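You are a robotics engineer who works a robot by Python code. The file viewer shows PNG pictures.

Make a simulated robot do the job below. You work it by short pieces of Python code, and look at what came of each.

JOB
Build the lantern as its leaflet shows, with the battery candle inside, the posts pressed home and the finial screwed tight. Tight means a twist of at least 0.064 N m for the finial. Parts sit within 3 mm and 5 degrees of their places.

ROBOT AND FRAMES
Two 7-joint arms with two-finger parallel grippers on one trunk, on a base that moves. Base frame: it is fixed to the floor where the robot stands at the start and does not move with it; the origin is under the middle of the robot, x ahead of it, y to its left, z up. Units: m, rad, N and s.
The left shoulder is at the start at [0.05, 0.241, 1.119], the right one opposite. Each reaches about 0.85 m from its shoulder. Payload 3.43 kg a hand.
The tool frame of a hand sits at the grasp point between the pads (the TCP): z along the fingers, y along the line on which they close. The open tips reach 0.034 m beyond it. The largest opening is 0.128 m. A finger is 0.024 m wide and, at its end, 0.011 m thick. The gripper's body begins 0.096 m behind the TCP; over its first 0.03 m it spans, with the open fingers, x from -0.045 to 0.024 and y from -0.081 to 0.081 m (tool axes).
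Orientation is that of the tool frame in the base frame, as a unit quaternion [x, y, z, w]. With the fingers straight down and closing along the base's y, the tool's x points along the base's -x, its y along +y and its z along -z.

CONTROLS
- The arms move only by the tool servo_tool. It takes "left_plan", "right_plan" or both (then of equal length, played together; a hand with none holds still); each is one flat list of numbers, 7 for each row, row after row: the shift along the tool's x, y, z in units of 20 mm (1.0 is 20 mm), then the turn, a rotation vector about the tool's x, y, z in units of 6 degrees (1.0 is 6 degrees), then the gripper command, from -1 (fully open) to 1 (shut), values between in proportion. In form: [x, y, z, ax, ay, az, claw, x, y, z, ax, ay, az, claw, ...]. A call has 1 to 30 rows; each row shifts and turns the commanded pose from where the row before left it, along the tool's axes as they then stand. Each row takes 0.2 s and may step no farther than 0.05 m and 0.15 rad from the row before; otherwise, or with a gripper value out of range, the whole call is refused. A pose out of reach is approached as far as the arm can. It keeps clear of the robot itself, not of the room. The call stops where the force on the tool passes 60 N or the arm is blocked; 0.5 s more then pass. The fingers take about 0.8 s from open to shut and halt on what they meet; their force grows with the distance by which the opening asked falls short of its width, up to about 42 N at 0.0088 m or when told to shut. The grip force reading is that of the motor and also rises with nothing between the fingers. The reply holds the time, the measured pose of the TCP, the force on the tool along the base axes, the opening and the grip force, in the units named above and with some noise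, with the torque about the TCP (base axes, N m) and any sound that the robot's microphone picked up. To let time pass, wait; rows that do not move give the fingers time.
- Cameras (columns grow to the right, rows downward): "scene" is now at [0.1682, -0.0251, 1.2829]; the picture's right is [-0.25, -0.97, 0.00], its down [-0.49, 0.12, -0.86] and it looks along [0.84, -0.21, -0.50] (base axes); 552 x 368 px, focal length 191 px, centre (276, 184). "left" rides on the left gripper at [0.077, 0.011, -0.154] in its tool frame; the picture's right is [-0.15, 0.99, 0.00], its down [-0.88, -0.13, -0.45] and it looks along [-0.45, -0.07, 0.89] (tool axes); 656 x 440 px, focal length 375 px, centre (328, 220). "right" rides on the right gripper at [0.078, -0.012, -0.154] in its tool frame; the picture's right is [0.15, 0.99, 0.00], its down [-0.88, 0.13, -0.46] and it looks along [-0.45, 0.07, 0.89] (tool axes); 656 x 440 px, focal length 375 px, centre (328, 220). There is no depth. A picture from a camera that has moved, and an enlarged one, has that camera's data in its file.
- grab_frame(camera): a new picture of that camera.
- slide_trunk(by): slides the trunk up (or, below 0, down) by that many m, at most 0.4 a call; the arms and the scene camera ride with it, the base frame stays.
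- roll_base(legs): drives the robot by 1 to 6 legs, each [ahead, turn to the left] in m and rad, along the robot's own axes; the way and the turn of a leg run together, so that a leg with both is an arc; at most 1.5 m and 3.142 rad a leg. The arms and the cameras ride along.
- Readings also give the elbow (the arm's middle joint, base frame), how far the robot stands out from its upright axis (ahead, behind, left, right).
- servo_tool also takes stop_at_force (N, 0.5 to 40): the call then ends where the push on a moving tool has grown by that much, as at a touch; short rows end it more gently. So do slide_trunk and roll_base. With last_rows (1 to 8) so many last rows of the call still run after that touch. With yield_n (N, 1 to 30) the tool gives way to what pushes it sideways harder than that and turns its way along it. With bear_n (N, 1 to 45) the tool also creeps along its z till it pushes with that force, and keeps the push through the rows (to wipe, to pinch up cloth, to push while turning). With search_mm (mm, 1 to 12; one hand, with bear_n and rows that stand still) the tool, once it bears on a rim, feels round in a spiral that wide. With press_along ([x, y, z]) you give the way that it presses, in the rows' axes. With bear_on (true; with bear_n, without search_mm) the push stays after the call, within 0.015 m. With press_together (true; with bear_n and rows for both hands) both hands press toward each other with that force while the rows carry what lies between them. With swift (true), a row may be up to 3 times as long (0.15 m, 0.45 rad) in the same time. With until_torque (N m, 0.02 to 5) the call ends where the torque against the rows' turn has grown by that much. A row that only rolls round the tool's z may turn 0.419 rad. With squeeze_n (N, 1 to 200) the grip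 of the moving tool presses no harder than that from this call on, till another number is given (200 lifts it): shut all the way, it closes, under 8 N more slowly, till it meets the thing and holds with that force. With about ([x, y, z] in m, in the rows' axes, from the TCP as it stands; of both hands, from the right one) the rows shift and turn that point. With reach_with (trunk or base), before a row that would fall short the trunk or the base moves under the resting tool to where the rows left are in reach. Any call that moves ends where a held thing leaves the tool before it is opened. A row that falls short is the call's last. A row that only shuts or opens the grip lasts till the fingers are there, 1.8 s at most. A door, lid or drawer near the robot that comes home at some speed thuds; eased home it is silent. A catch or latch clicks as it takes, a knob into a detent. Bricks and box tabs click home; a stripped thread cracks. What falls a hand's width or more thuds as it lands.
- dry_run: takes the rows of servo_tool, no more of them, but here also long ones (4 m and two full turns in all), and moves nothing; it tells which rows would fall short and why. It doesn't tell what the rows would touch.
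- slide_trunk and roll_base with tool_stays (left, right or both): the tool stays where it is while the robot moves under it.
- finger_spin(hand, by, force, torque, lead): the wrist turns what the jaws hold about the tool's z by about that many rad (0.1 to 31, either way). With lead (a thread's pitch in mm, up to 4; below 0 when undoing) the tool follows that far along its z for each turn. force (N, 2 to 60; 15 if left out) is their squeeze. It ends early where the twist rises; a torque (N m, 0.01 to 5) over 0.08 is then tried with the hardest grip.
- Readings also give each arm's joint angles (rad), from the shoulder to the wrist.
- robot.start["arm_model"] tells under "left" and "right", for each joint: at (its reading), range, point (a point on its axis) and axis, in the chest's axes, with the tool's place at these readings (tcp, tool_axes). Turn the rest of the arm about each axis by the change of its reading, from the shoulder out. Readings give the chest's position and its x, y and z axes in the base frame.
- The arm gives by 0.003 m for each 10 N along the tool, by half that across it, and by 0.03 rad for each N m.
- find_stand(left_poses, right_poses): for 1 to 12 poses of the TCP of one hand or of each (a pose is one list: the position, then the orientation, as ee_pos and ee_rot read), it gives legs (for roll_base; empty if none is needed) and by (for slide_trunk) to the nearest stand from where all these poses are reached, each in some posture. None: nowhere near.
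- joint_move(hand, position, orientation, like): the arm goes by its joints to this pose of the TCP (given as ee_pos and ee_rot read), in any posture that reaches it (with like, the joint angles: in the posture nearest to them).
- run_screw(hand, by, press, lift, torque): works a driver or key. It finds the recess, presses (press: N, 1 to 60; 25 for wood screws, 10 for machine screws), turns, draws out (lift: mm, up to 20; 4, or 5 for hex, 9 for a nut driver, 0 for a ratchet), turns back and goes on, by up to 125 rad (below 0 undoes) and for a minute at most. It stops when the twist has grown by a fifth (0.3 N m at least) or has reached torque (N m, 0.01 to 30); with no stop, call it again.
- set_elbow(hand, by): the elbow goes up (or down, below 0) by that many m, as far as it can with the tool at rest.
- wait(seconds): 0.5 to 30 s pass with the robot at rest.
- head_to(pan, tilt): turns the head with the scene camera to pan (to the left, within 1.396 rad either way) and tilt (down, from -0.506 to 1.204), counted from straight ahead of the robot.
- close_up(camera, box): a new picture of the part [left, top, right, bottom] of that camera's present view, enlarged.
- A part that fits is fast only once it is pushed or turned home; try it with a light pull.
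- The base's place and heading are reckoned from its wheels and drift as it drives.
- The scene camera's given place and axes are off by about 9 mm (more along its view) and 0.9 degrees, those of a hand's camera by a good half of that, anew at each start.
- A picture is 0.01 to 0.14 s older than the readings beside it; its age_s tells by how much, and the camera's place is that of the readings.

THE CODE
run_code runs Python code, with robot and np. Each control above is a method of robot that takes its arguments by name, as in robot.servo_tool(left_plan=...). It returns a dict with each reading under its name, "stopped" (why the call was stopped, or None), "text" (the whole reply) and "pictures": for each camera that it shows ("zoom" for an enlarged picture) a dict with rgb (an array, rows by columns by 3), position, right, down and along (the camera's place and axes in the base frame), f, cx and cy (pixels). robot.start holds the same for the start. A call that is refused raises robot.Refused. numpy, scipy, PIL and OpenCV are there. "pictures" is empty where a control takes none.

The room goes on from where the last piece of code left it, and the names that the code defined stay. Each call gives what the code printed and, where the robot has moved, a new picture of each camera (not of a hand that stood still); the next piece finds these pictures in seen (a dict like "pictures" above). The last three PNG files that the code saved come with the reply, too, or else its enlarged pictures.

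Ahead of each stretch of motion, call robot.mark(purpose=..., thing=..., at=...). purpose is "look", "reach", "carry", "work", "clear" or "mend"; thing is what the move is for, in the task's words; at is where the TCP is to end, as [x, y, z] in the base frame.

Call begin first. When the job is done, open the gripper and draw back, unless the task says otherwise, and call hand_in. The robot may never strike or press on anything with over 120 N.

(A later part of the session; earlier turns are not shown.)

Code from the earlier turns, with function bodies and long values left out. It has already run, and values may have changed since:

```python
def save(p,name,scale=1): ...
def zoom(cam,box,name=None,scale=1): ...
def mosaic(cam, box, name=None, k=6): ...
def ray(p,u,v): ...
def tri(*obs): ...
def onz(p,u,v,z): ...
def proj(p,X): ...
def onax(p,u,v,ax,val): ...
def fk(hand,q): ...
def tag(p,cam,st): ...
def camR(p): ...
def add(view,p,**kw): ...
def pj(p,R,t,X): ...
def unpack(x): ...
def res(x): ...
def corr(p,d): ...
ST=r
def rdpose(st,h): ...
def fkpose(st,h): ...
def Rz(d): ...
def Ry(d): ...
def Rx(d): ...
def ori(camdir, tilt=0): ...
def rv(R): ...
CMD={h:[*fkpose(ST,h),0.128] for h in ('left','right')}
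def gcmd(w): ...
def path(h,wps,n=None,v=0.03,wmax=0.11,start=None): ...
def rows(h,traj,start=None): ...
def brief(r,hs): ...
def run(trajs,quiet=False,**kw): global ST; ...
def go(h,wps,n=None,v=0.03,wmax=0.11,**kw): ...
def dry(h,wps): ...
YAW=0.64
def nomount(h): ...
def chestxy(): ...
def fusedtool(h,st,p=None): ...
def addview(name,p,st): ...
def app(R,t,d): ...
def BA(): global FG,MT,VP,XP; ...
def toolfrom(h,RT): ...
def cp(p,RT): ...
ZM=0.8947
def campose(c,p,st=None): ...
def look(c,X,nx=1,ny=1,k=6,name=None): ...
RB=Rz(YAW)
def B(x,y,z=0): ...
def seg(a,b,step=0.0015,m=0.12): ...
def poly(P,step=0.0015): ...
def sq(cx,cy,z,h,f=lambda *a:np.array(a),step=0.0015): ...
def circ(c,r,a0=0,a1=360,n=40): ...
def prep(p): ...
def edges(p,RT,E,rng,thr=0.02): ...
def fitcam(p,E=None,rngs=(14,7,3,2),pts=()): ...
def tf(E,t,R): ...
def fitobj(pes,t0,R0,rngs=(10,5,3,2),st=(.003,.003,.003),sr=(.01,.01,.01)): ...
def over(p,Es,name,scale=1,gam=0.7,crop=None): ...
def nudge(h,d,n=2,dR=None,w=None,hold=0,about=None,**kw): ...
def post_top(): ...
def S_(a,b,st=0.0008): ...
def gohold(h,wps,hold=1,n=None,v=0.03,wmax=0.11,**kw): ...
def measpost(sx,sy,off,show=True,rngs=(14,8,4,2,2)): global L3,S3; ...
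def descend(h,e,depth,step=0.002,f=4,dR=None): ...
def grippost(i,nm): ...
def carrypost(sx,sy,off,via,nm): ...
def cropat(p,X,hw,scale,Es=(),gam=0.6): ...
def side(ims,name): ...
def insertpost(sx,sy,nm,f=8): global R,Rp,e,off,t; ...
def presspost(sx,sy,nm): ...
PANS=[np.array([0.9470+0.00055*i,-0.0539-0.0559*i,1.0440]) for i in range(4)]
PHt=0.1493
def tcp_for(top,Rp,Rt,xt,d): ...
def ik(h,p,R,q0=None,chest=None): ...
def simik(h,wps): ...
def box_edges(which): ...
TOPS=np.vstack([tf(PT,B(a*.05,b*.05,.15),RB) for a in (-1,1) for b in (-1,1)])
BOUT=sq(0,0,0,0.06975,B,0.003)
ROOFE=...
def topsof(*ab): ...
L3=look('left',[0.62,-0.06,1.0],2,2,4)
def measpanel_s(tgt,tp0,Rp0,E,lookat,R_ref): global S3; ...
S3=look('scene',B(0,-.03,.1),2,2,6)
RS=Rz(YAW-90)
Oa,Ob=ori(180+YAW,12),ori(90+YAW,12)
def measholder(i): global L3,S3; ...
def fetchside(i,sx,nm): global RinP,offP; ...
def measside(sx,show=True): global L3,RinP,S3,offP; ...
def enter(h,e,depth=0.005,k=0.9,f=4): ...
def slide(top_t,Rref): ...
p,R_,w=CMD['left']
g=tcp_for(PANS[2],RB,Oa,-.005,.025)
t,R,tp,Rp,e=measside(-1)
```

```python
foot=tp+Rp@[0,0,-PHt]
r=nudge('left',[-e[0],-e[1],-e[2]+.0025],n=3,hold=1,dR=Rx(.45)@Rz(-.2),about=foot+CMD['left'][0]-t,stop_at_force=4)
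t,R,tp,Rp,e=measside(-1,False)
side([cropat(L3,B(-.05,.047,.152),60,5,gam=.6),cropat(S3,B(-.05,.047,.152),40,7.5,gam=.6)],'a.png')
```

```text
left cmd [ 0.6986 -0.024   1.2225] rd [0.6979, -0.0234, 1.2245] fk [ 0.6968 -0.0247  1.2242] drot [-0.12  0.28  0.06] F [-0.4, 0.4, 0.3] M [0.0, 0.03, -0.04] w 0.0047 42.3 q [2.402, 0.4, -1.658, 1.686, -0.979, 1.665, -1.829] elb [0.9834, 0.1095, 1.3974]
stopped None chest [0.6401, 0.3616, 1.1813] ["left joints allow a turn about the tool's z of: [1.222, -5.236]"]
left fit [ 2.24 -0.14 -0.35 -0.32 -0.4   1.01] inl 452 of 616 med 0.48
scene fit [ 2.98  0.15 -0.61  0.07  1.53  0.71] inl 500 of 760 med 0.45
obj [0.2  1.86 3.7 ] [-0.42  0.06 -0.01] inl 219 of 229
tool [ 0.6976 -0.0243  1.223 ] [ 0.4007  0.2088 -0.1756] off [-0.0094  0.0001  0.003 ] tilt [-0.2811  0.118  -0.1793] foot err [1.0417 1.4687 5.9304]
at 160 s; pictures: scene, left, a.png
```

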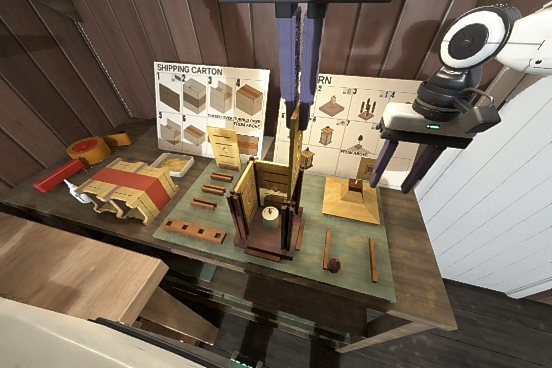

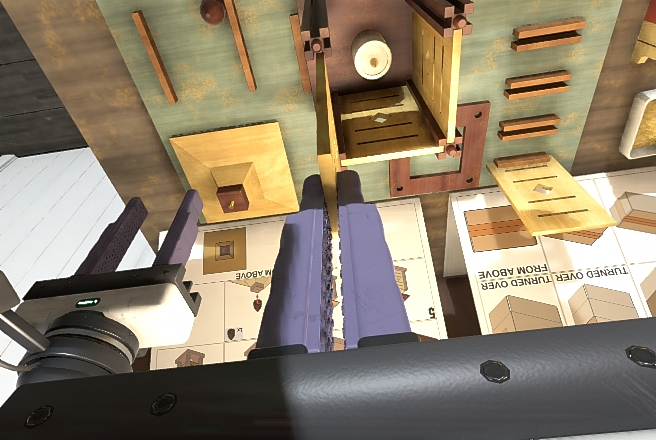

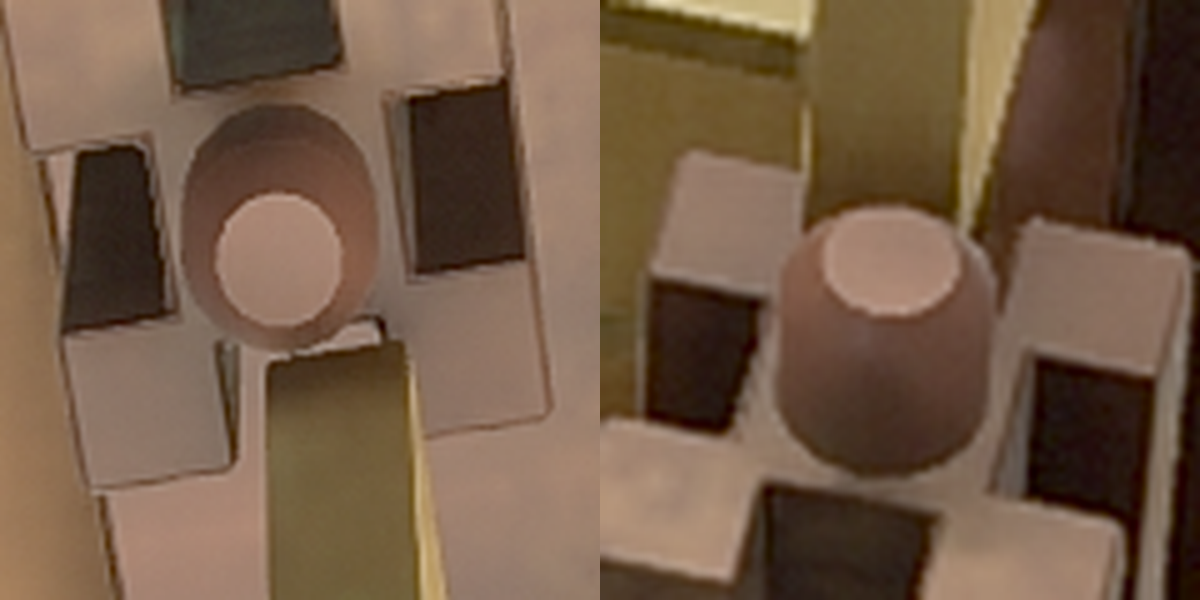

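```python
PTh=0.006
offP=np.array([-0.0104,0,0.0075]); RinP=Oa.T@RB
def measside(sx,show=True):
    global L3,S3
    L3=look('left',B(sx*.025,0.03,.16),2,2,3.5); fitcam(L3,np.vstack([topsof((sx,1),(-sx,1),(-sx,-1)),BOUT]),rngs=(10,5,3,2))
    t,R=toolfrom('left',L3['RT'])
    EH=box_edges('tm em mb mf')
    tp,Rp=fitobj([(L3,EH)],t+R@offP,R@RinP,rngs=(8,5,3,2),st=(.0005,.0005,.0002),sr=(.005,.005,.003))
    e=tp+Rp@[0,0,-PHt]-B(sx*.05,0,.15)
    print('tool',t,rv(R@Ob.T),'off',R.T@(tp-t),'tilt',rv(Rp@RS.T),'foot err',e*1000)
    return t,R,tp,Rp,e
r=enter('left',np.array([0.00125,0.0001,0.0024]))
t,R,tp,Rp,e=measside(-1,False)
side([cropat(L3,B(-.05,.047,.152),60,5,gam=.6)],'a.png')
```

```text
left cmd [ 0.6975 -0.0241  1.2151] rd [0.6975, -0.0245, 1.2149] fk [ 0.6955 -0.0251  1.2153] drot [-0.09  0.15 -0.  ] F [-1.0, -0.7, -0.8] M [0.01, 0.05, -0.03] w 0.0047 42.8 q [2.389, 0.401, -1.662, 1.707, -0.991, 1.649, -1.817] elb [0.9834, 0.105, 1.3931]
stopped None chest [0.64, 0.3615, 1.1813] ["left joints allow a turn about the tool's z of: [1.222, -5.236]"]
left fit [ 2.07 -0.09 -0.33 -0.24  0.67  0.24] inl 414 of 616 med 0.5
obj [-0.08 -0.28 -0.05] [-0.52 -0.04  0.02] inl 95 of 122
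tool [ 0.6967 -0.0249  1.2146] [ 0.5078  0.2063 -0.0978] off [-0.0107 -0.0001  0.0076] tilt [-0.0092  0.1617 -0.0776] foot err [-0.1481 -0.6104 -6.7021]
at 161 s; pictures: scene, left, a.png
```

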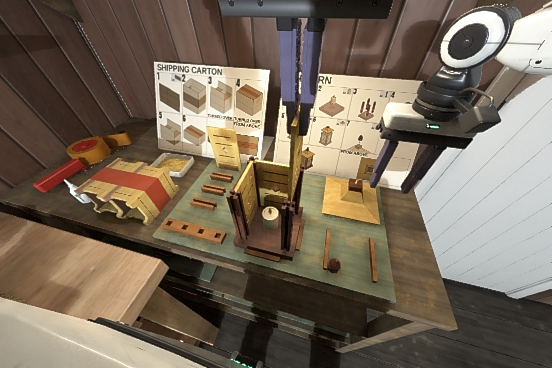

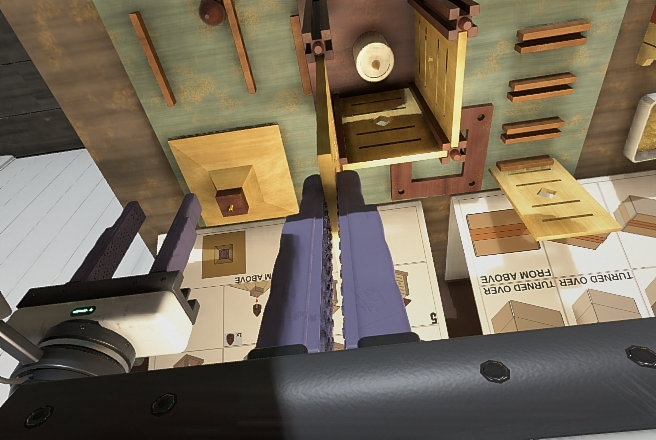

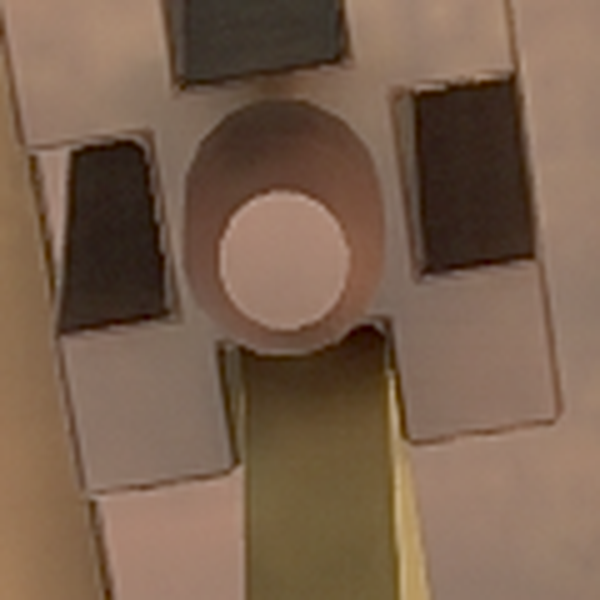

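```python
r=slide(B(-.05,0,PHt),RS)
assert abs(CMD['left'][0][2]-t[2]-(B(0,0,PHt)[2]-tp[2]))<0.003
p,R_,w=CMD['left']
robot.mark(purpose='clear',thing='third panel',at=list(p+[0,0,.045]))
run({'left':[(p,R_,0.022)]},quiet=True)
g=tcp_for(PANS[3],RB,Oa,-.005,.025)
robot.mark(purpose='reach',thing='fourth panel',at=list(g))
gohold('left',[([p[0]+.003,p[1],1.116],None,None),([0.80,-0.022,1.12],ori(105,12),None),([0.85,-0.042,1.104],ori(125,12),None),([0.905,-0.13,1.088],ori(160,12),None),(g+[0,0,.036],Oa,.024)],wmax=0.125)
t,R,tp,Rp=measholder(3)
f=tcp_for(B(0,.05,PHt),RB,Oa,-.005,.025)
print(dry('left',[(g,None,None),(g+[0,0,.03],None,None),([0.92,0.014,1.1],None,None),([0.87,0.014,f[2]+.175],None,None),(f+[0,0,.165],None,None),(f,None,None)]))
```

```text
left cmd [ 0.696  -0.0235  1.0737] rd [0.6965, -0.0252, 1.0732] fk [ 0.696  -0.0235  1.0737] drot [0. 0. 0.] F [-2.9, 1.5, 0.5] M [-0.03, 0.05, 0.01] w 0.0047 41.7 q [2.215, 0.431, -1.817, 2.009, -1.229, 1.365, -1.627] elb [0.9891, 0.0723, 1.3499]
stopped stopped in row 12 (left hand): the force on the tool changed by as much as was asked; the commanded pose now lies on the row's line, as far along as the tool got chest [0.6402, 0.3628, 1.1805] ["left joints allow a turn about the tool's z of: [1.396, -5.236]", "stopped in row 12 (left hand): the force on the tool changed by as much as was asked; the commanded pose now lies on the row's line, as far along as the tool got"]
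travel -0.14184824358963577 wanted -0.143297282995535
left cmd [ 0.9366 -0.2224  1.0883] rd [0.9356, -0.2225, 1.089] fk [ 0.9351 -0.2212  1.0889] drot [ 0.37 -0.02  0.14] F [-0.5, -0.7, 0.8] M [0.0, 0.0, 0.0] w 0.0248 0.1 q [2.073, 0.471, -2.096, 1.03, -1.236, 1.677, -1.112] elb [1.0011, 0.0553, 1.3066]
stopped None chest [0.6406, 0.3626, 1.18] ["left joints allow a turn about the tool's z of: [1.92, -4.189]"]
left fit [-0.5   0.93 -0.73  1.09  1.26  0.57] inl 71 of 398 med 0.48
scene fit [ 2.82 -0.55 -0.83  0.16  1.44  0.83] inl 547 of 760 med 0.49
obj [0.02 1.37 0.7 ] [ 0.06  0.29 -0.05] inl 338 of 396
panel [ 0.9487 -0.2209  1.0447] tool [ 0.9378 -0.2207  1.0896] [ 0.3654 -0.0871  0.2353]
every row is in reach
at 173 s; pictures: scene, left, a.png
```

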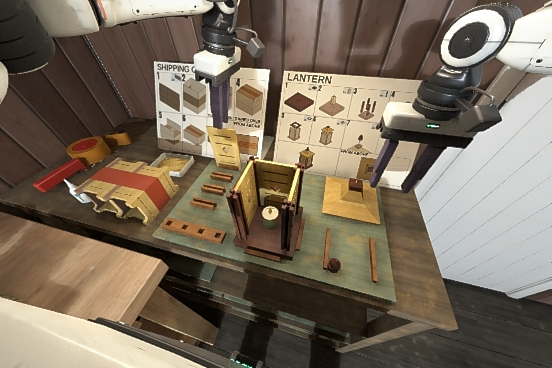

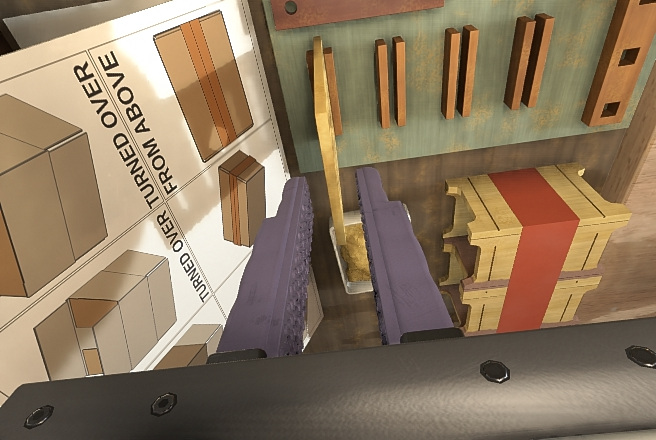

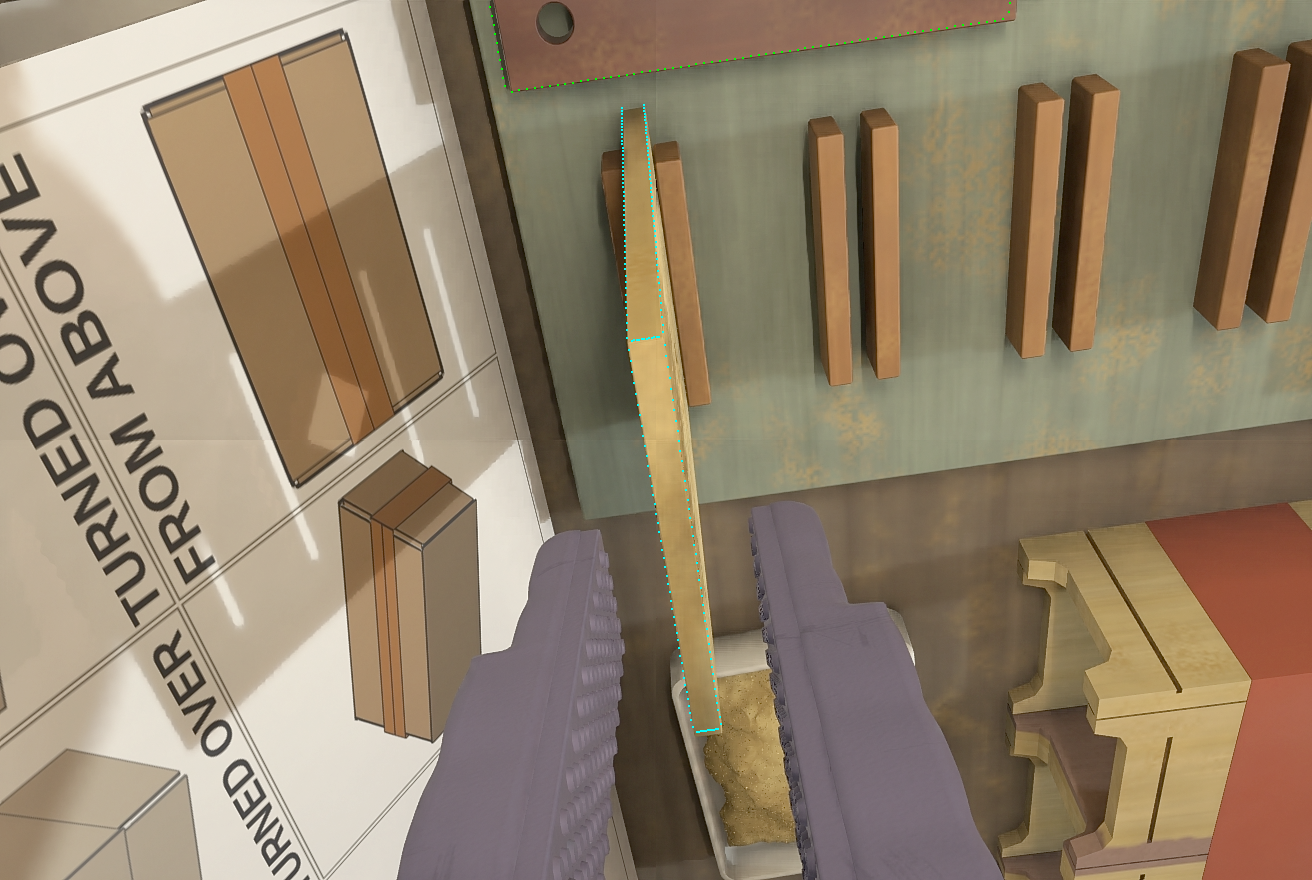

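```python
CMD['left'][:2]=t,R
g=tcp_for(tp,RB,Oa,-.005,.025)
gohold('left',[(g,Oa,0.018)],v=0.018)
r=go('left',[(None,None,0.0)],n=1,squeeze_n=200)
assert 0.003<r['left_gripper_width']<0.007
tt,RR=fusedtool('left',ST); tt=tt+[.002,0,0]; CMD['left'][0]=(tt+g)/2
offP=Oa.T@(np.array([tp[0],tt[1],tp[2]])-tt); offP[1]=0; RinP=Oa.T@RB; print(offP)
f=B(0,.05,PHt)-Oa@offP
robot.mark(purpose='carry',thing='fourth panel',at=list(f))
wp=[(tt+[0,0,.026],None,None),([0.925,-0.02,1.088],None,None),([0.905,0.014,1.17],None,None),([0.855,0.015,f[2]+.171],None,None),(f+[0.022,0,.168],None,None),(f+[0,0,.161],None,None)]
gohold('left',wp,v=0.028)
def measfront(show=True):
    global L3,S3
    L3=look('left',B(-.03,0.025,.16),2,2,3.5); fitcam(L3,np.vstack([topsof((-1,1),(-1,-1),(1,-1)),BOUT]),rngs=(10,5,3,2))
    S3=look('scene',B(0,0.02,.16),2,2,6); fitcam(S3,np.vstack([topsof((-1,1),(1,1),(-1,-1)),BOUT]),rngs=(5,3,2))
    t,R=toolfrom('left',L3['RT'])
    EH=box_edges('tm em mb mf'); ES=box_edges('bf pf mb')
    tp,Rp=fitobj([(L3,EH),(S3,ES)],t+R@offP,R@RinP,rngs=(10,5,3,2),st=(.001,.0005,.001),sr=(.005,.005,.003))
    e=tp+Rp@[0,0,-PHt]-B(0,.05,.15)
    print('tool',t,rv(R@Oa.T),'off',R.T@(tp-t),'tilt',rv(Rp@RB.T),'foot err',e*1000)
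    if show: over(L3,[TOPS[::2],BOUT,tf(EH,tp,Rp)],'a.png');over(S3,[TOPS[::2],BOUT,tf(ES,tp,Rp)],'b.png')
    else: side([cropat(L3,B(-.047,.05,.152),60,5,gam=.6),cropat(S3,B(-.047,.05,.152),40,7.5,gam=.6)],'a.png')
    return t,R,tp,Rp,e
t,R,tp,Rp,e=measfront()
```

```text
left cmd [ 0.9366 -0.2211  1.053 ] rd [0.9357, -0.2227, 1.0519] fk [ 0.935  -0.2222  1.0496] drot [-0.28  0.08  0.16] F [-0.8, 0.6, 0.6] M [-0.03, 0.04, -0.01] w 0.0191 0.1 q [2.04, 0.494, -2.135, 1.101, -1.243, 1.583, -1.068] elb [1.0085, 0.0515, 1.2983]
stopped None chest [0.641, 0.3627, 1.1783] ["left joints allow a turn about the tool's z of: [1.92, -4.189]"]
left cmd [ 0.9366 -0.2211  1.053 ] rd [0.9359, -0.2224, 1.052] fk [ 0.9354 -0.2218  1.0495] drot [-0.12 -0.03  0.09] F [-0.4, -0.4, 0.6] M [0.03, -0.01, -0.01] w 0.0047 42.0 q [2.04, 0.494, -2.136, 1.101, -1.243, 1.585, -1.07] elb [1.0085, 0.0515, 1.2983]
stopped None chest [0.6408, 0.3626, 1.1783] ['left_mean force: [-0.14, 0.11, -0.34]', 'right_mean force: [0.1, -0.08, -0.01]', "left joints allow a turn about the tool's z of: [1.92, -4.189]"]
[-0.0095  0.      0.0082]
left cmd [0.7349 0.0142 1.233 ] rd [0.7334, 0.0138, 1.2318] fk [0.7334 0.0135 1.2303] drot [-0.23  0.06  0.18] F [-0.7, 0.5, -0.8] M [0.01, 0.02, -0.02] w 0.0047 41.8 q [2.569, 0.311, -1.88, 1.6, -0.721, 1.819, -0.394] elb [0.9584, 0.1397, 1.4294]
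stopped None chest [0.6409, 0.3626, 1.1785] ["left joints allow a turn about the tool's z of: [2.793, -3.84]"]
left fit [-0.89 -4.32 -0.87  1.51  0.25  0.13] inl 432 of 616 med 0.49
scene fit [ 2.   -0.8  -0.55  0.36  1.14  0.5 ] inl 436 of 616 med 0.49
obj [ 0.31 -0.16 -0.42] [ 0.18 -0.09  0.17] inl 242 of 264
tool [0.7344 0.0143 1.2315] [-0.4487  0.0951  0.0976] off [-0.0097 -0.0002  0.0087] tilt [-0.2701  0.0011  0.264 ] foot err [-0.1923 -0.7523  9.0298]
at 180 s; pictures: scene, left, a.png, b.png
```

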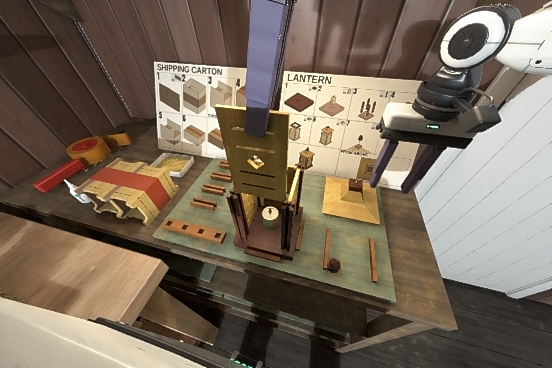

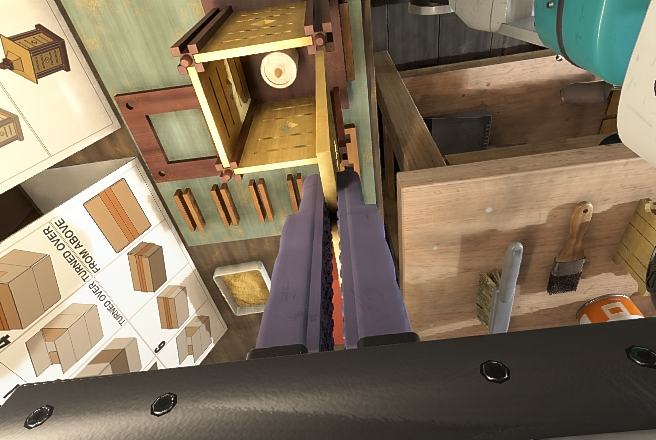

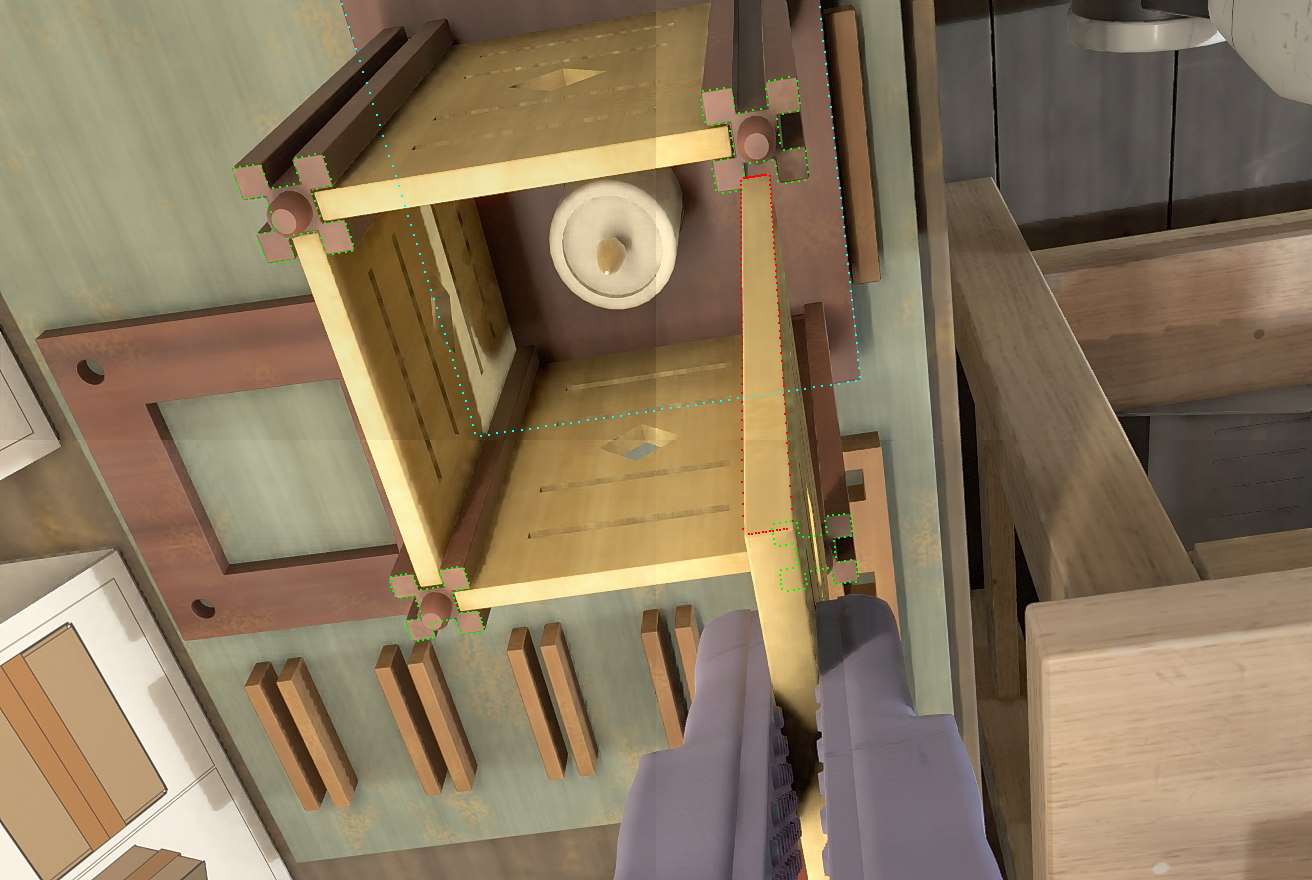

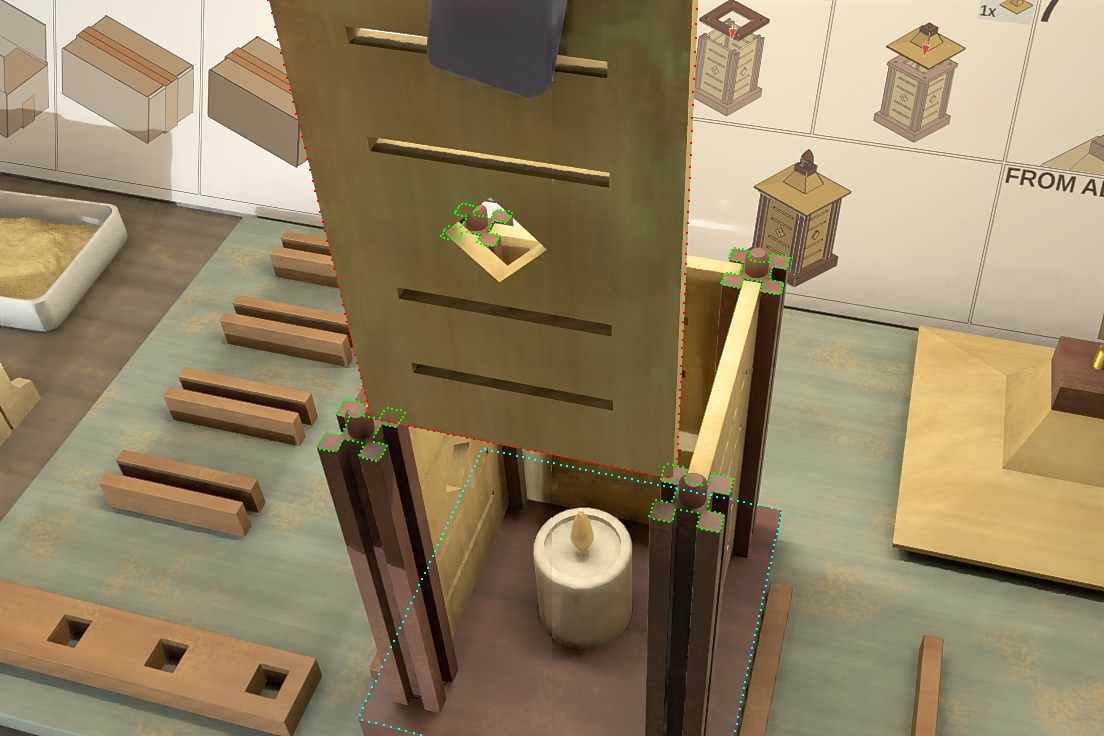

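```python
r=nudge('left',[-e[0],-e[1]*.9,-e[2]+.002],n=3,hold=1,stop_at_force=4)
t,R,tp,Rp,e=measfront(False)
if not r['stopped']:
    r=enter('left',e)
    t,R,tp,Rp,e=measfront(False)
```

```text
left cmd [0.7351 0.0149 1.226 ] rd [0.7322, 0.0138, 1.2259] fk [0.7321 0.0146 1.224 ] drot [-0.23 -0.01  0.06] F [0.3, 0.2, -0.4] M [0.01, 0.0, 0.0] w 0.0047 41.8 q [2.564, 0.312, -1.881, 1.62, -0.724, 1.803, -0.384] elb [0.9566, 0.1376, 1.4286]
stopped None chest [0.6408, 0.3625, 1.1785] ["left joints allow a turn about the tool's z of: [2.793, -3.665]"]
left fit [-2.12 -2.71 -1.56  1.57 -0.35  0.86] inl 434 of 616 med 0.47
scene fit [ 1.55 -0.44 -0.74  0.27  1.07  0.28] inl 385 of 616 med 0.46
obj [ 0.53  0.01 -0.64] [ 0.11 -0.1   0.3 ] inl 244 of 264
tool [0.7328 0.015  1.2251] [-0.3898 -0.0872  0.082 ] off [-0.0098  0.      0.0089] tilt [-0.275  -0.1911  0.3824] foot err [-1.0526  0.0934  2.4295]
left cmd [0.736  0.0148 1.2186] rd [0.7331, 0.0141, 1.2182] fk [0.7332 0.0146 1.2171] drot [-0.16  0.11  0.18] F [0.7, -0.4, 0.5] M [-0.01, 0.01, -0.03] w 0.0047 42.2 q [2.555, 0.321, -1.883, 1.642, -0.731, 1.787, -0.374] elb [0.9596, 0.1357, 1.4259]
stopped None chest [0.6408, 0.3625, 1.1785] ["left joints allow a turn about the tool's z of: [2.793, -3.665]"]
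left fit [-3.52 -3.41 -0.86  1.43 -0.21  0.54] inl 429 of 616 med 0.48
scene fit [ 0.89 -0.28 -0.45  0.22  0.76  0.33] inl 377 of 616 med 0.48
obj [ 0.53 -0.05 -0.66] [ 0.1  -0.09  0.21] inl 239 of 264
tool [0.7343 0.015  1.2181] [-0.4218 -0.064   0.1134] off [-0.0098 -0.0001  0.0089] tilt [-0.3205 -0.153   0.3228] foot err [ 0.3299 -0.0448 -4.5552]
at 182 s; pictures: scene, left, a.png
```

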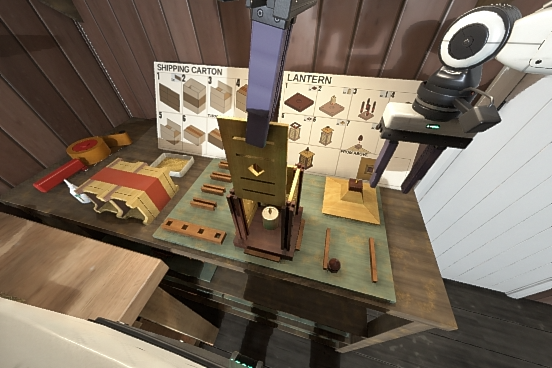

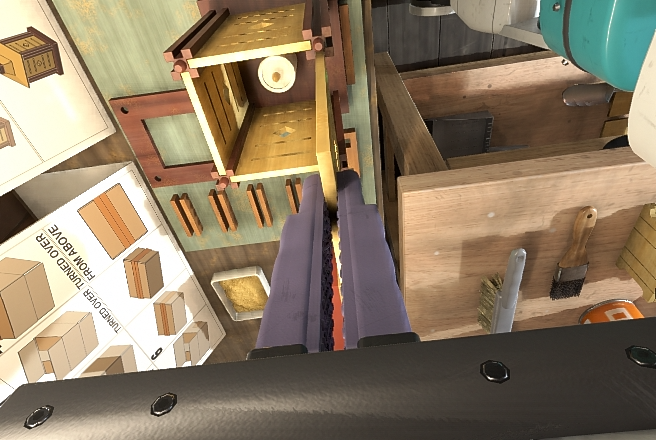

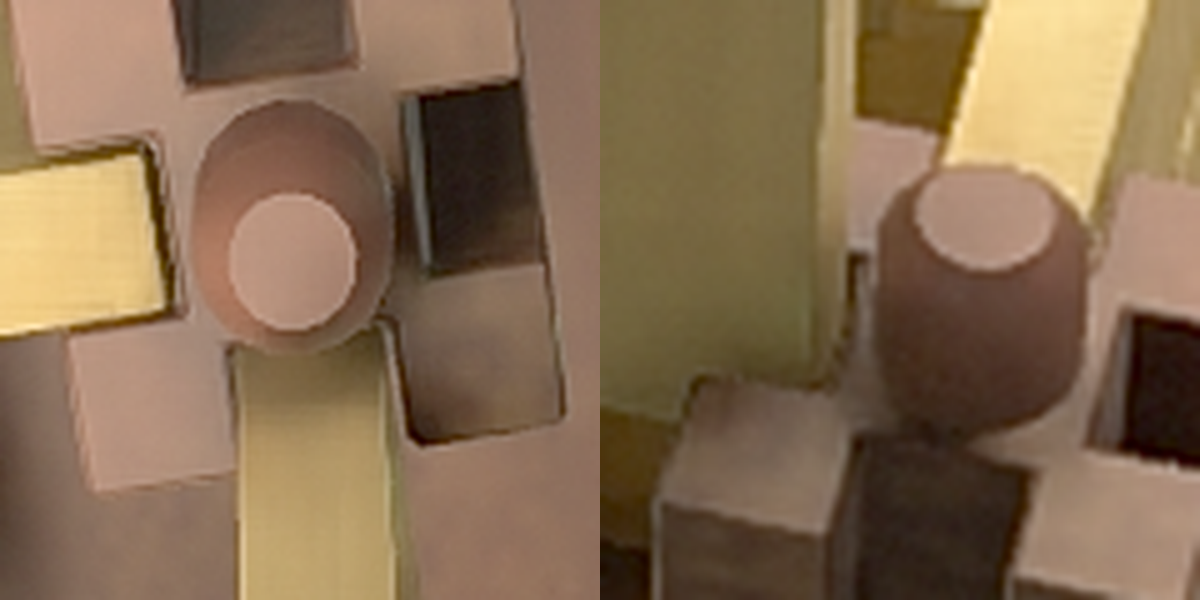

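```python
r=slide(B(0,.05,PHt),RB)
assert abs(CMD['left'][0][2]-t[2]-(B(0,0,PHt)[2]-tp[2]))<0.003
p,R_,w=CMD['left']
robot.mark(purpose='clear',thing='fourth panel',at=list(p+[0,0,.045]))
run({'left':[(p,R_,0.022)]},quiet=True)
FC=np.mean([XP['h_'+k] for k in ('mp','pp','pm','mm')],0); FY=-0.27; RF=Rz(FY); OF=ori(90+FY); print(FC)
gF=FC+RF@[.05,0,0]; gF[2]=ZM+.034+.0005
CMD['left'][1]=fusedtool('left',ST)[1]
robot.mark(purpose='reach',thing='top frame',at=list(gF))
gohold('left',[([p[0]+.002,p[1],1.117],None,None),([0.82,0.008,1.12],ori(160,9),None),([0.875,-0.05,1.09],ori(130,5),None),(gF+[0,0.02,.09],ori(95,0),.04),(gF+[0,0,.025],OF,.04)],wmax=0.125)
def holes(z=0,r_=.0047): return np.vstack([circ([a*.05,b*.05,z],r_,n=24) for a in (-1,1) for b in (-1,1)])
FE=np.vstack([sq(0,0,0,.064,step=.003),sq(0,0,0,.036,step=.003),holes()])
L3=look('left',FC+[.02,0,0],2,2,3); fitcam(L3,tf(FE,FC,RF),rngs=(10,5,3,2))
t,R=toolfrom('left',L3['RT']); print(t,t-gF,rv(R@OF.T))
_=over(L3,[tf(FE,FC,RF)],'a.png')
```

```text
left cmd [0.7332 0.0136 1.0717] rd [0.7339, 0.0123, 1.0747] fk [0.7332 0.0136 1.0717] drot [0. 0. 0.] F [0.0, 0.5, 1.1] M [-0.01, -0.09, 0.02] w 0.0047 41.9 q [2.395, 0.321, -2.026, 1.946, -0.908, 1.426, -0.229] elb [0.962, 0.0961, 1.3948]
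stopped stopped in row 12 (left hand): the force on the tool changed by as much as was asked; the commanded pose now lies on the row's line, as far along as the tool got chest [0.6408, 0.3627, 1.1781] ["left joints allow a turn about the tool's z of: [2.967, -3.665]", "stopped in row 12 (left hand): the force on the tool changed by as much as was asked; the commanded pose now lies on the row's line, as far along as the tool got"]
travel -0.1456139784560735 wanted -0.14544189162599808
[ 0.8306 -0.1881  0.9036]
left cmd [ 0.8806 -0.1883  0.9542] rd [0.8812, -0.1884, 0.956] fk [ 0.8809 -0.1879  0.9543] drot [ 0.27 -0.17  0.14] F [0.3, -0.1, 0.1] M [-0.02, 0.02, -0.04] w 0.041 0.0 q [1.848, 0.642, -1.984, 1.368, -1.3, 1.388, -2.475] elb [1.0505, 0.0535, 1.2409]
stopped None chest [0.6408, 0.3625, 1.178] ["left joints allow a turn about the tool's z of: [0.524, -5.585]"]
left fit [ 0.53  0.13 -1.2   0.63 -0.45  0.04] inl 299 of 356 med 0.49
[ 0.8821 -0.1878  0.9553] [0.0015 0.0005 0.0261] [ 0.3321 -0.1447  0.191 ]
at 194 s; pictures: scene, left, a.png
```

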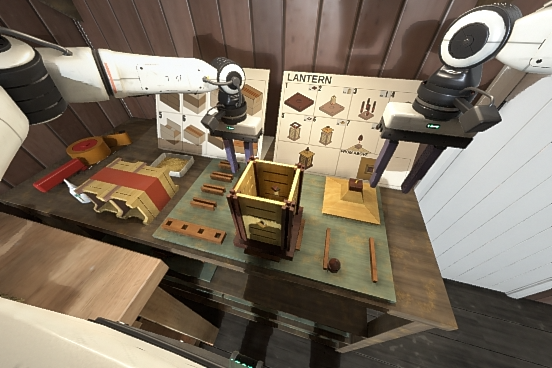

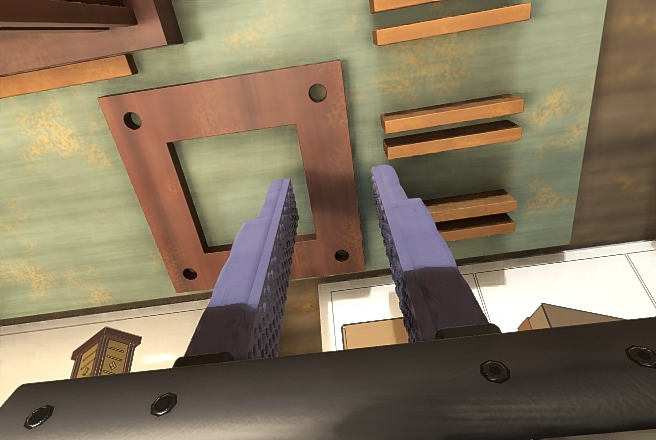

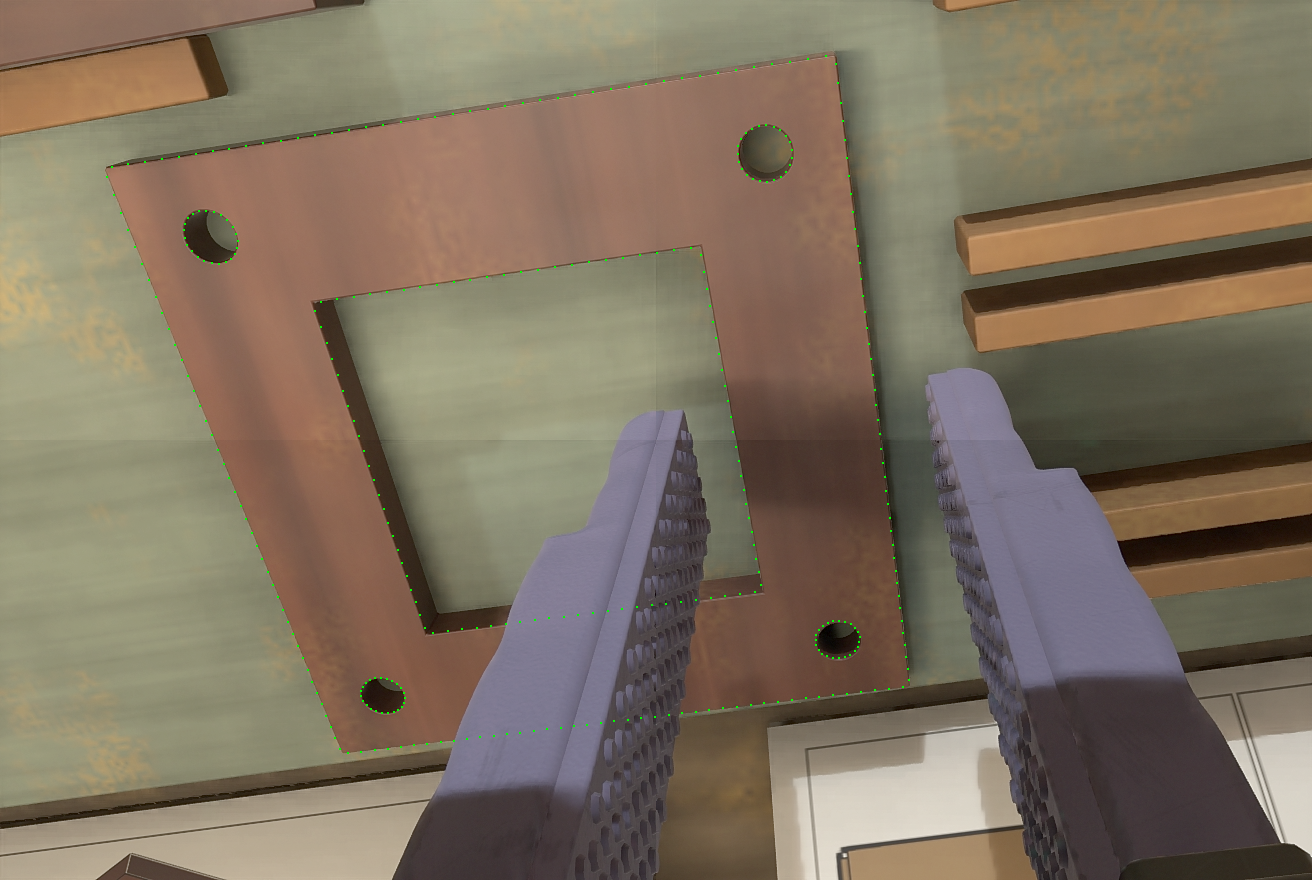

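```python
print(onz(cp(L3,L3['RT']),975,350,ZM+.012),onz(cp(L3,L3['RT']),962,293,ZM))
CMD['left'][:2]=t,R
r=gohold('left',[(gF+[-.0005,0,.012],OF,0.037),(gF+[-.0005,0,0.0002],OF,0.037)],v=0.012,stop_at_force=4)
L3=look('left',FC+[.02,0,0],2,2,3); fitcam(L3,tf(FE,FC,RF),rngs=(10,5,3,2))
t,R=toolfrom('left',L3['RT']); print(t,t-gF,rv(R@OF.T))
_=over(L3,[tf(FE,FC,RF)],'a.png',.6)
```

```text
[ 0.9137 -0.1776  0.9067] [ 0.9135 -0.17    0.8947]
left cmd [ 0.8801 -0.1883  0.9294] rd [0.8769, -0.1875, 0.9289] fk [ 0.8756 -0.1875  0.9276] drot [-0.48  0.18 -0.43] F [0.1, -0.2, 1.0] M [-0.02, -0.01, 0.01] w 0.0382 0.0 q [1.801, 0.641, -1.991, 1.386, -1.335, 1.326, -2.461] elb [1.0511, 0.0545, 1.2317]
stopped None chest [0.6408, 0.3627, 1.178] ["left joints allow a turn about the tool's z of: [0.524, -5.585]"]
left fit [ 0.07 -0.3  -1.22  0.8  -0.15 -0.47] inl 304 of 356 med 0.53
[ 0.8774 -0.1877  0.929 ] [-0.0032  0.0006 -0.0002] [-0.4003  0.1312 -0.3272]
at 196 s; pictures: scene, left, a.png
```

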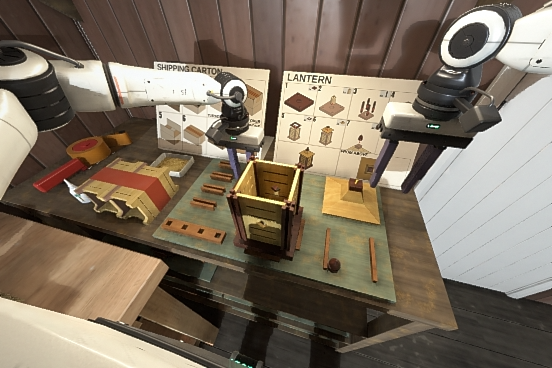

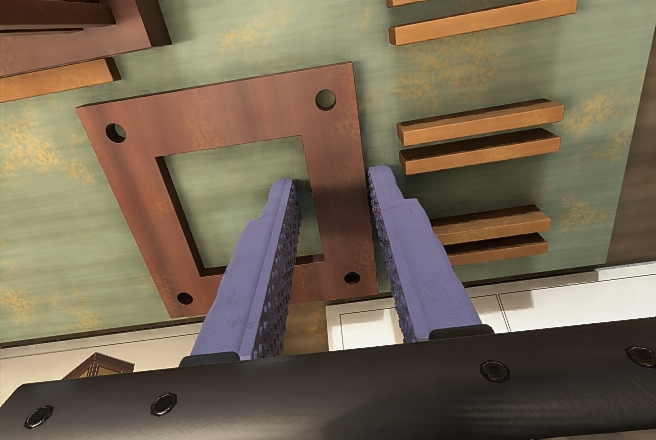

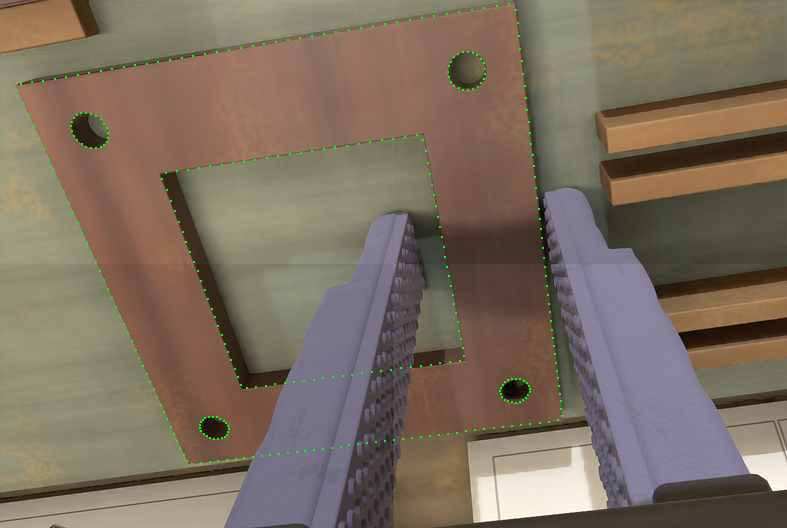

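```python
r=go('left',[(None,None,0.0)],n=1,squeeze_n=200)
assert 0.022<r['left_gripper_width']<0.031
CMD['left'][0]=np.array([0.8785,-0.1877,0.9287]); CMD['left'][1]=Rx(-.3)@Rz(-.25)@OF
OF2=ori(90+YAW)
robot.mark(purpose='carry',thing='top frame',at=list(B(.05,0,.15+.0343)))
r=go('left',[([0.883,-0.187,0.955],None,None),([0.945,-0.17,1.0],OF2,None)],v=0.022)
t,R=fusedtool('left',ST)
offF=np.array([-0.0005,-0.05,0.034+0.0003-0.009]); RinF=OF.T@RF
L3=look('left',t+R@(offF+[0,.02,0]),2,2,3); t,R=toolfrom('left',L3['RT'])
tp,Rp=fitobj([(L3,FE)],t+R@offF,R@RinF,rngs=(14,8,4,2,2),sr=(.03,.03,.03)); offF=R.T@(tp-t); RinF=R.T@Rp; print(offF,rv(OF2@RinF@RB.T))
_=over(L3,[tf(FE,tp,Rp)],'a.png',.8)
```

```text
left cmd [ 0.8801 -0.1883  0.9294] rd [0.877, -0.1875, 0.9289] fk [ 0.876  -0.1875  0.9276] drot [-0.34  0.19 -0.3 ] F [-0.4, -0.3, -0.4] M [0.04, 0.01, 0.01] w 0.0272 42.2 q [1.801, 0.641, -1.991, 1.384, -1.333, 1.328, -2.461] elb [1.0499, 0.0523, 1.2307]
stopped None chest [0.6408, 0.3625, 1.1779] ['left_mean force: [-0.08, 0.18, 0.37]', 'right_mean force: [0.29, 0.07, -0.1]', "left joints allow a turn about the tool's z of: [0.524, -5.585]"]
left cmd [ 0.945 -0.17   1.   ] rd [0.9436, -0.1703, 0.9996] fk [ 0.9432 -0.1707  0.9981] drot [ 0.34  0.28 -0.14] F [0.0, -0.2, -1.1] M [0.0, -0.05, 0.02] w 0.0272 42.8 q [1.948, 0.805, -1.979, 1.422, -1.288, 1.487, -2.567] elb [1.0878, 0.0887, 1.2552]
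stopped None chest [0.6408, 0.3625, 1.1779] ["left joints allow a turn about the tool's z of: [0.349, -5.585]"]
obj [-0.33 -0.06 -0.07] [ 0.38 -0.29  0.23] inl 295 of 356
[-0.0006 -0.0503  0.0254] [ 0.3835 -0.2834  0.2366]
at 198 s; pictures: scene, left, a.png
```

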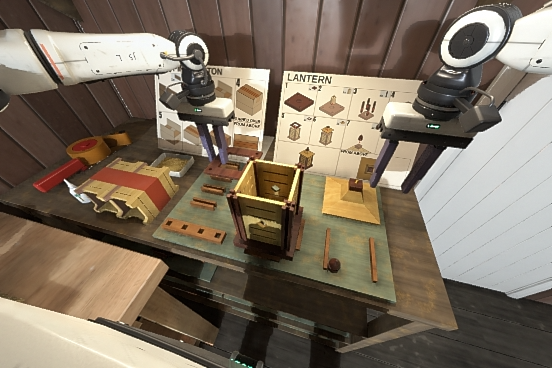

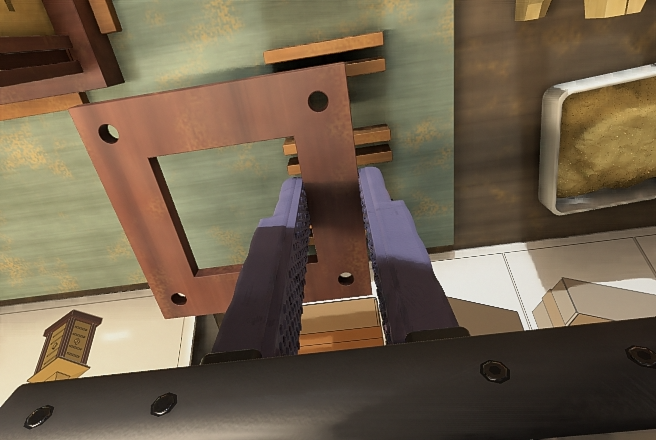

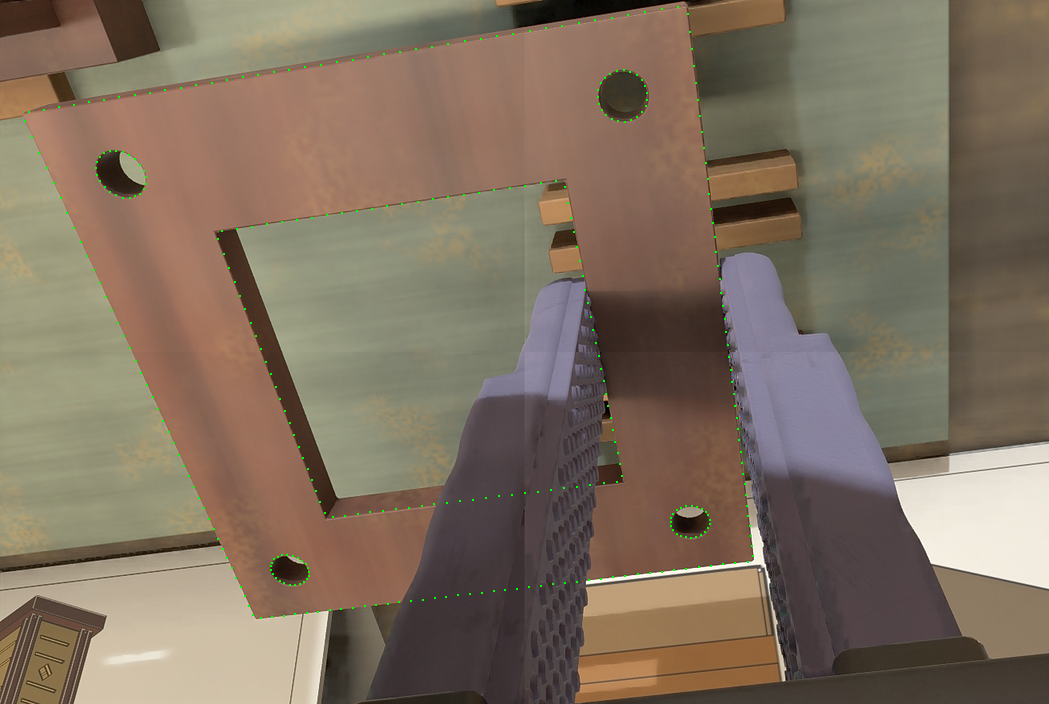

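```python
OT=RB@RinF.T; fF=B(0,0,.159)-OT@offF; print(fF)
CMD['left'][1]=Rx(.15)@Ry(.15)@OF2
r=gohold('left',[([0.947,-0.06,1.085],None,None),([0.935,-0.03,1.122],OT,None),(fF+[.02,0,.02],None,None),(fF+[0,0,.012],None,None)],v=0.025)
def measframe():
    global L3,S3
    S3=look('scene',B(0,0.02,.11),2,2,6)
    V=np.vstack([seg(B(x,y,.005),B(x,y,.13),.003) for x,y in ((.06,.06),(-.06,.06),(-.06,-.06),(.04,.06),(-.04,.06))]+[seg(B(-.06975,.06975),B(.06975,.06975),.002),seg(B(-.06975,.06975),B(-.06975,-.06975),.003),seg(B(.06975,.06975),B(.06975,.04),.002)])
    fitcam(S3,V,rngs=(4,3,2))
    L3=look('left',B(0,0,.165),2,2,2.8)
    t,R=toolfrom('left',L3['RT'])
    tp,Rp=fitobj([(S3,FE)],t+R@offF+[.001,0,0],R@RinF,rngs=(8,5,3,2),st=(.0015,.0015,.001),sr=(.004,.004,.005))
    e=tp-B(0,0,.159); print('tool',t,'pred',(t+R@offF-B(0,0,.159))*1000,'err',e*1000,'tilt',rv(Rp@RB.T))
    over(L3,[TOPS[::2],BOUT,ROOFE],'a.png');over(S3,[V,tf(FE,tp,Rp)],'b.png'); return t,R,tp,Rp,e
t,R,tp,Rp,e=measframe()
```

```text
[ 0.7969 -0.0346  1.1008]
left cmd [ 0.7969 -0.0346  1.1128] rd [0.7975, -0.034, 1.1122] fk [ 0.7966 -0.0327  1.1113] drot [ 0.04 -0.14  0.02] F [-0.1, 0.8, -0.8] M [0.0, -0.04, -0.02] w 0.0272 42.1 q [2.25, 0.698, -1.84, 1.892, -1.035, 1.587, -1.991] elb [1.0609, 0.1086, 1.3302]
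stopped None chest [0.6408, 0.3625, 1.1779] ["left joints allow a turn about the tool's z of: [1.047, -5.411]"]
scene fit [ 0.17 -0.55 -1.34  0.14  0.06 -0.12] inl 272 of 334 med 0.45
obj [-0.76  0.12  0.34] [ 0.06  0.11 -0.02] inl 284 of 356
tool [ 0.7974 -0.0333  1.1125] pred [ 0.5592  1.2666 11.5784] err [ 0.7946  1.3905 11.916 ] tilt [0.059  0.0281 0.0089]
at 202 s; pictures: scene, left, a.png, b.png
```

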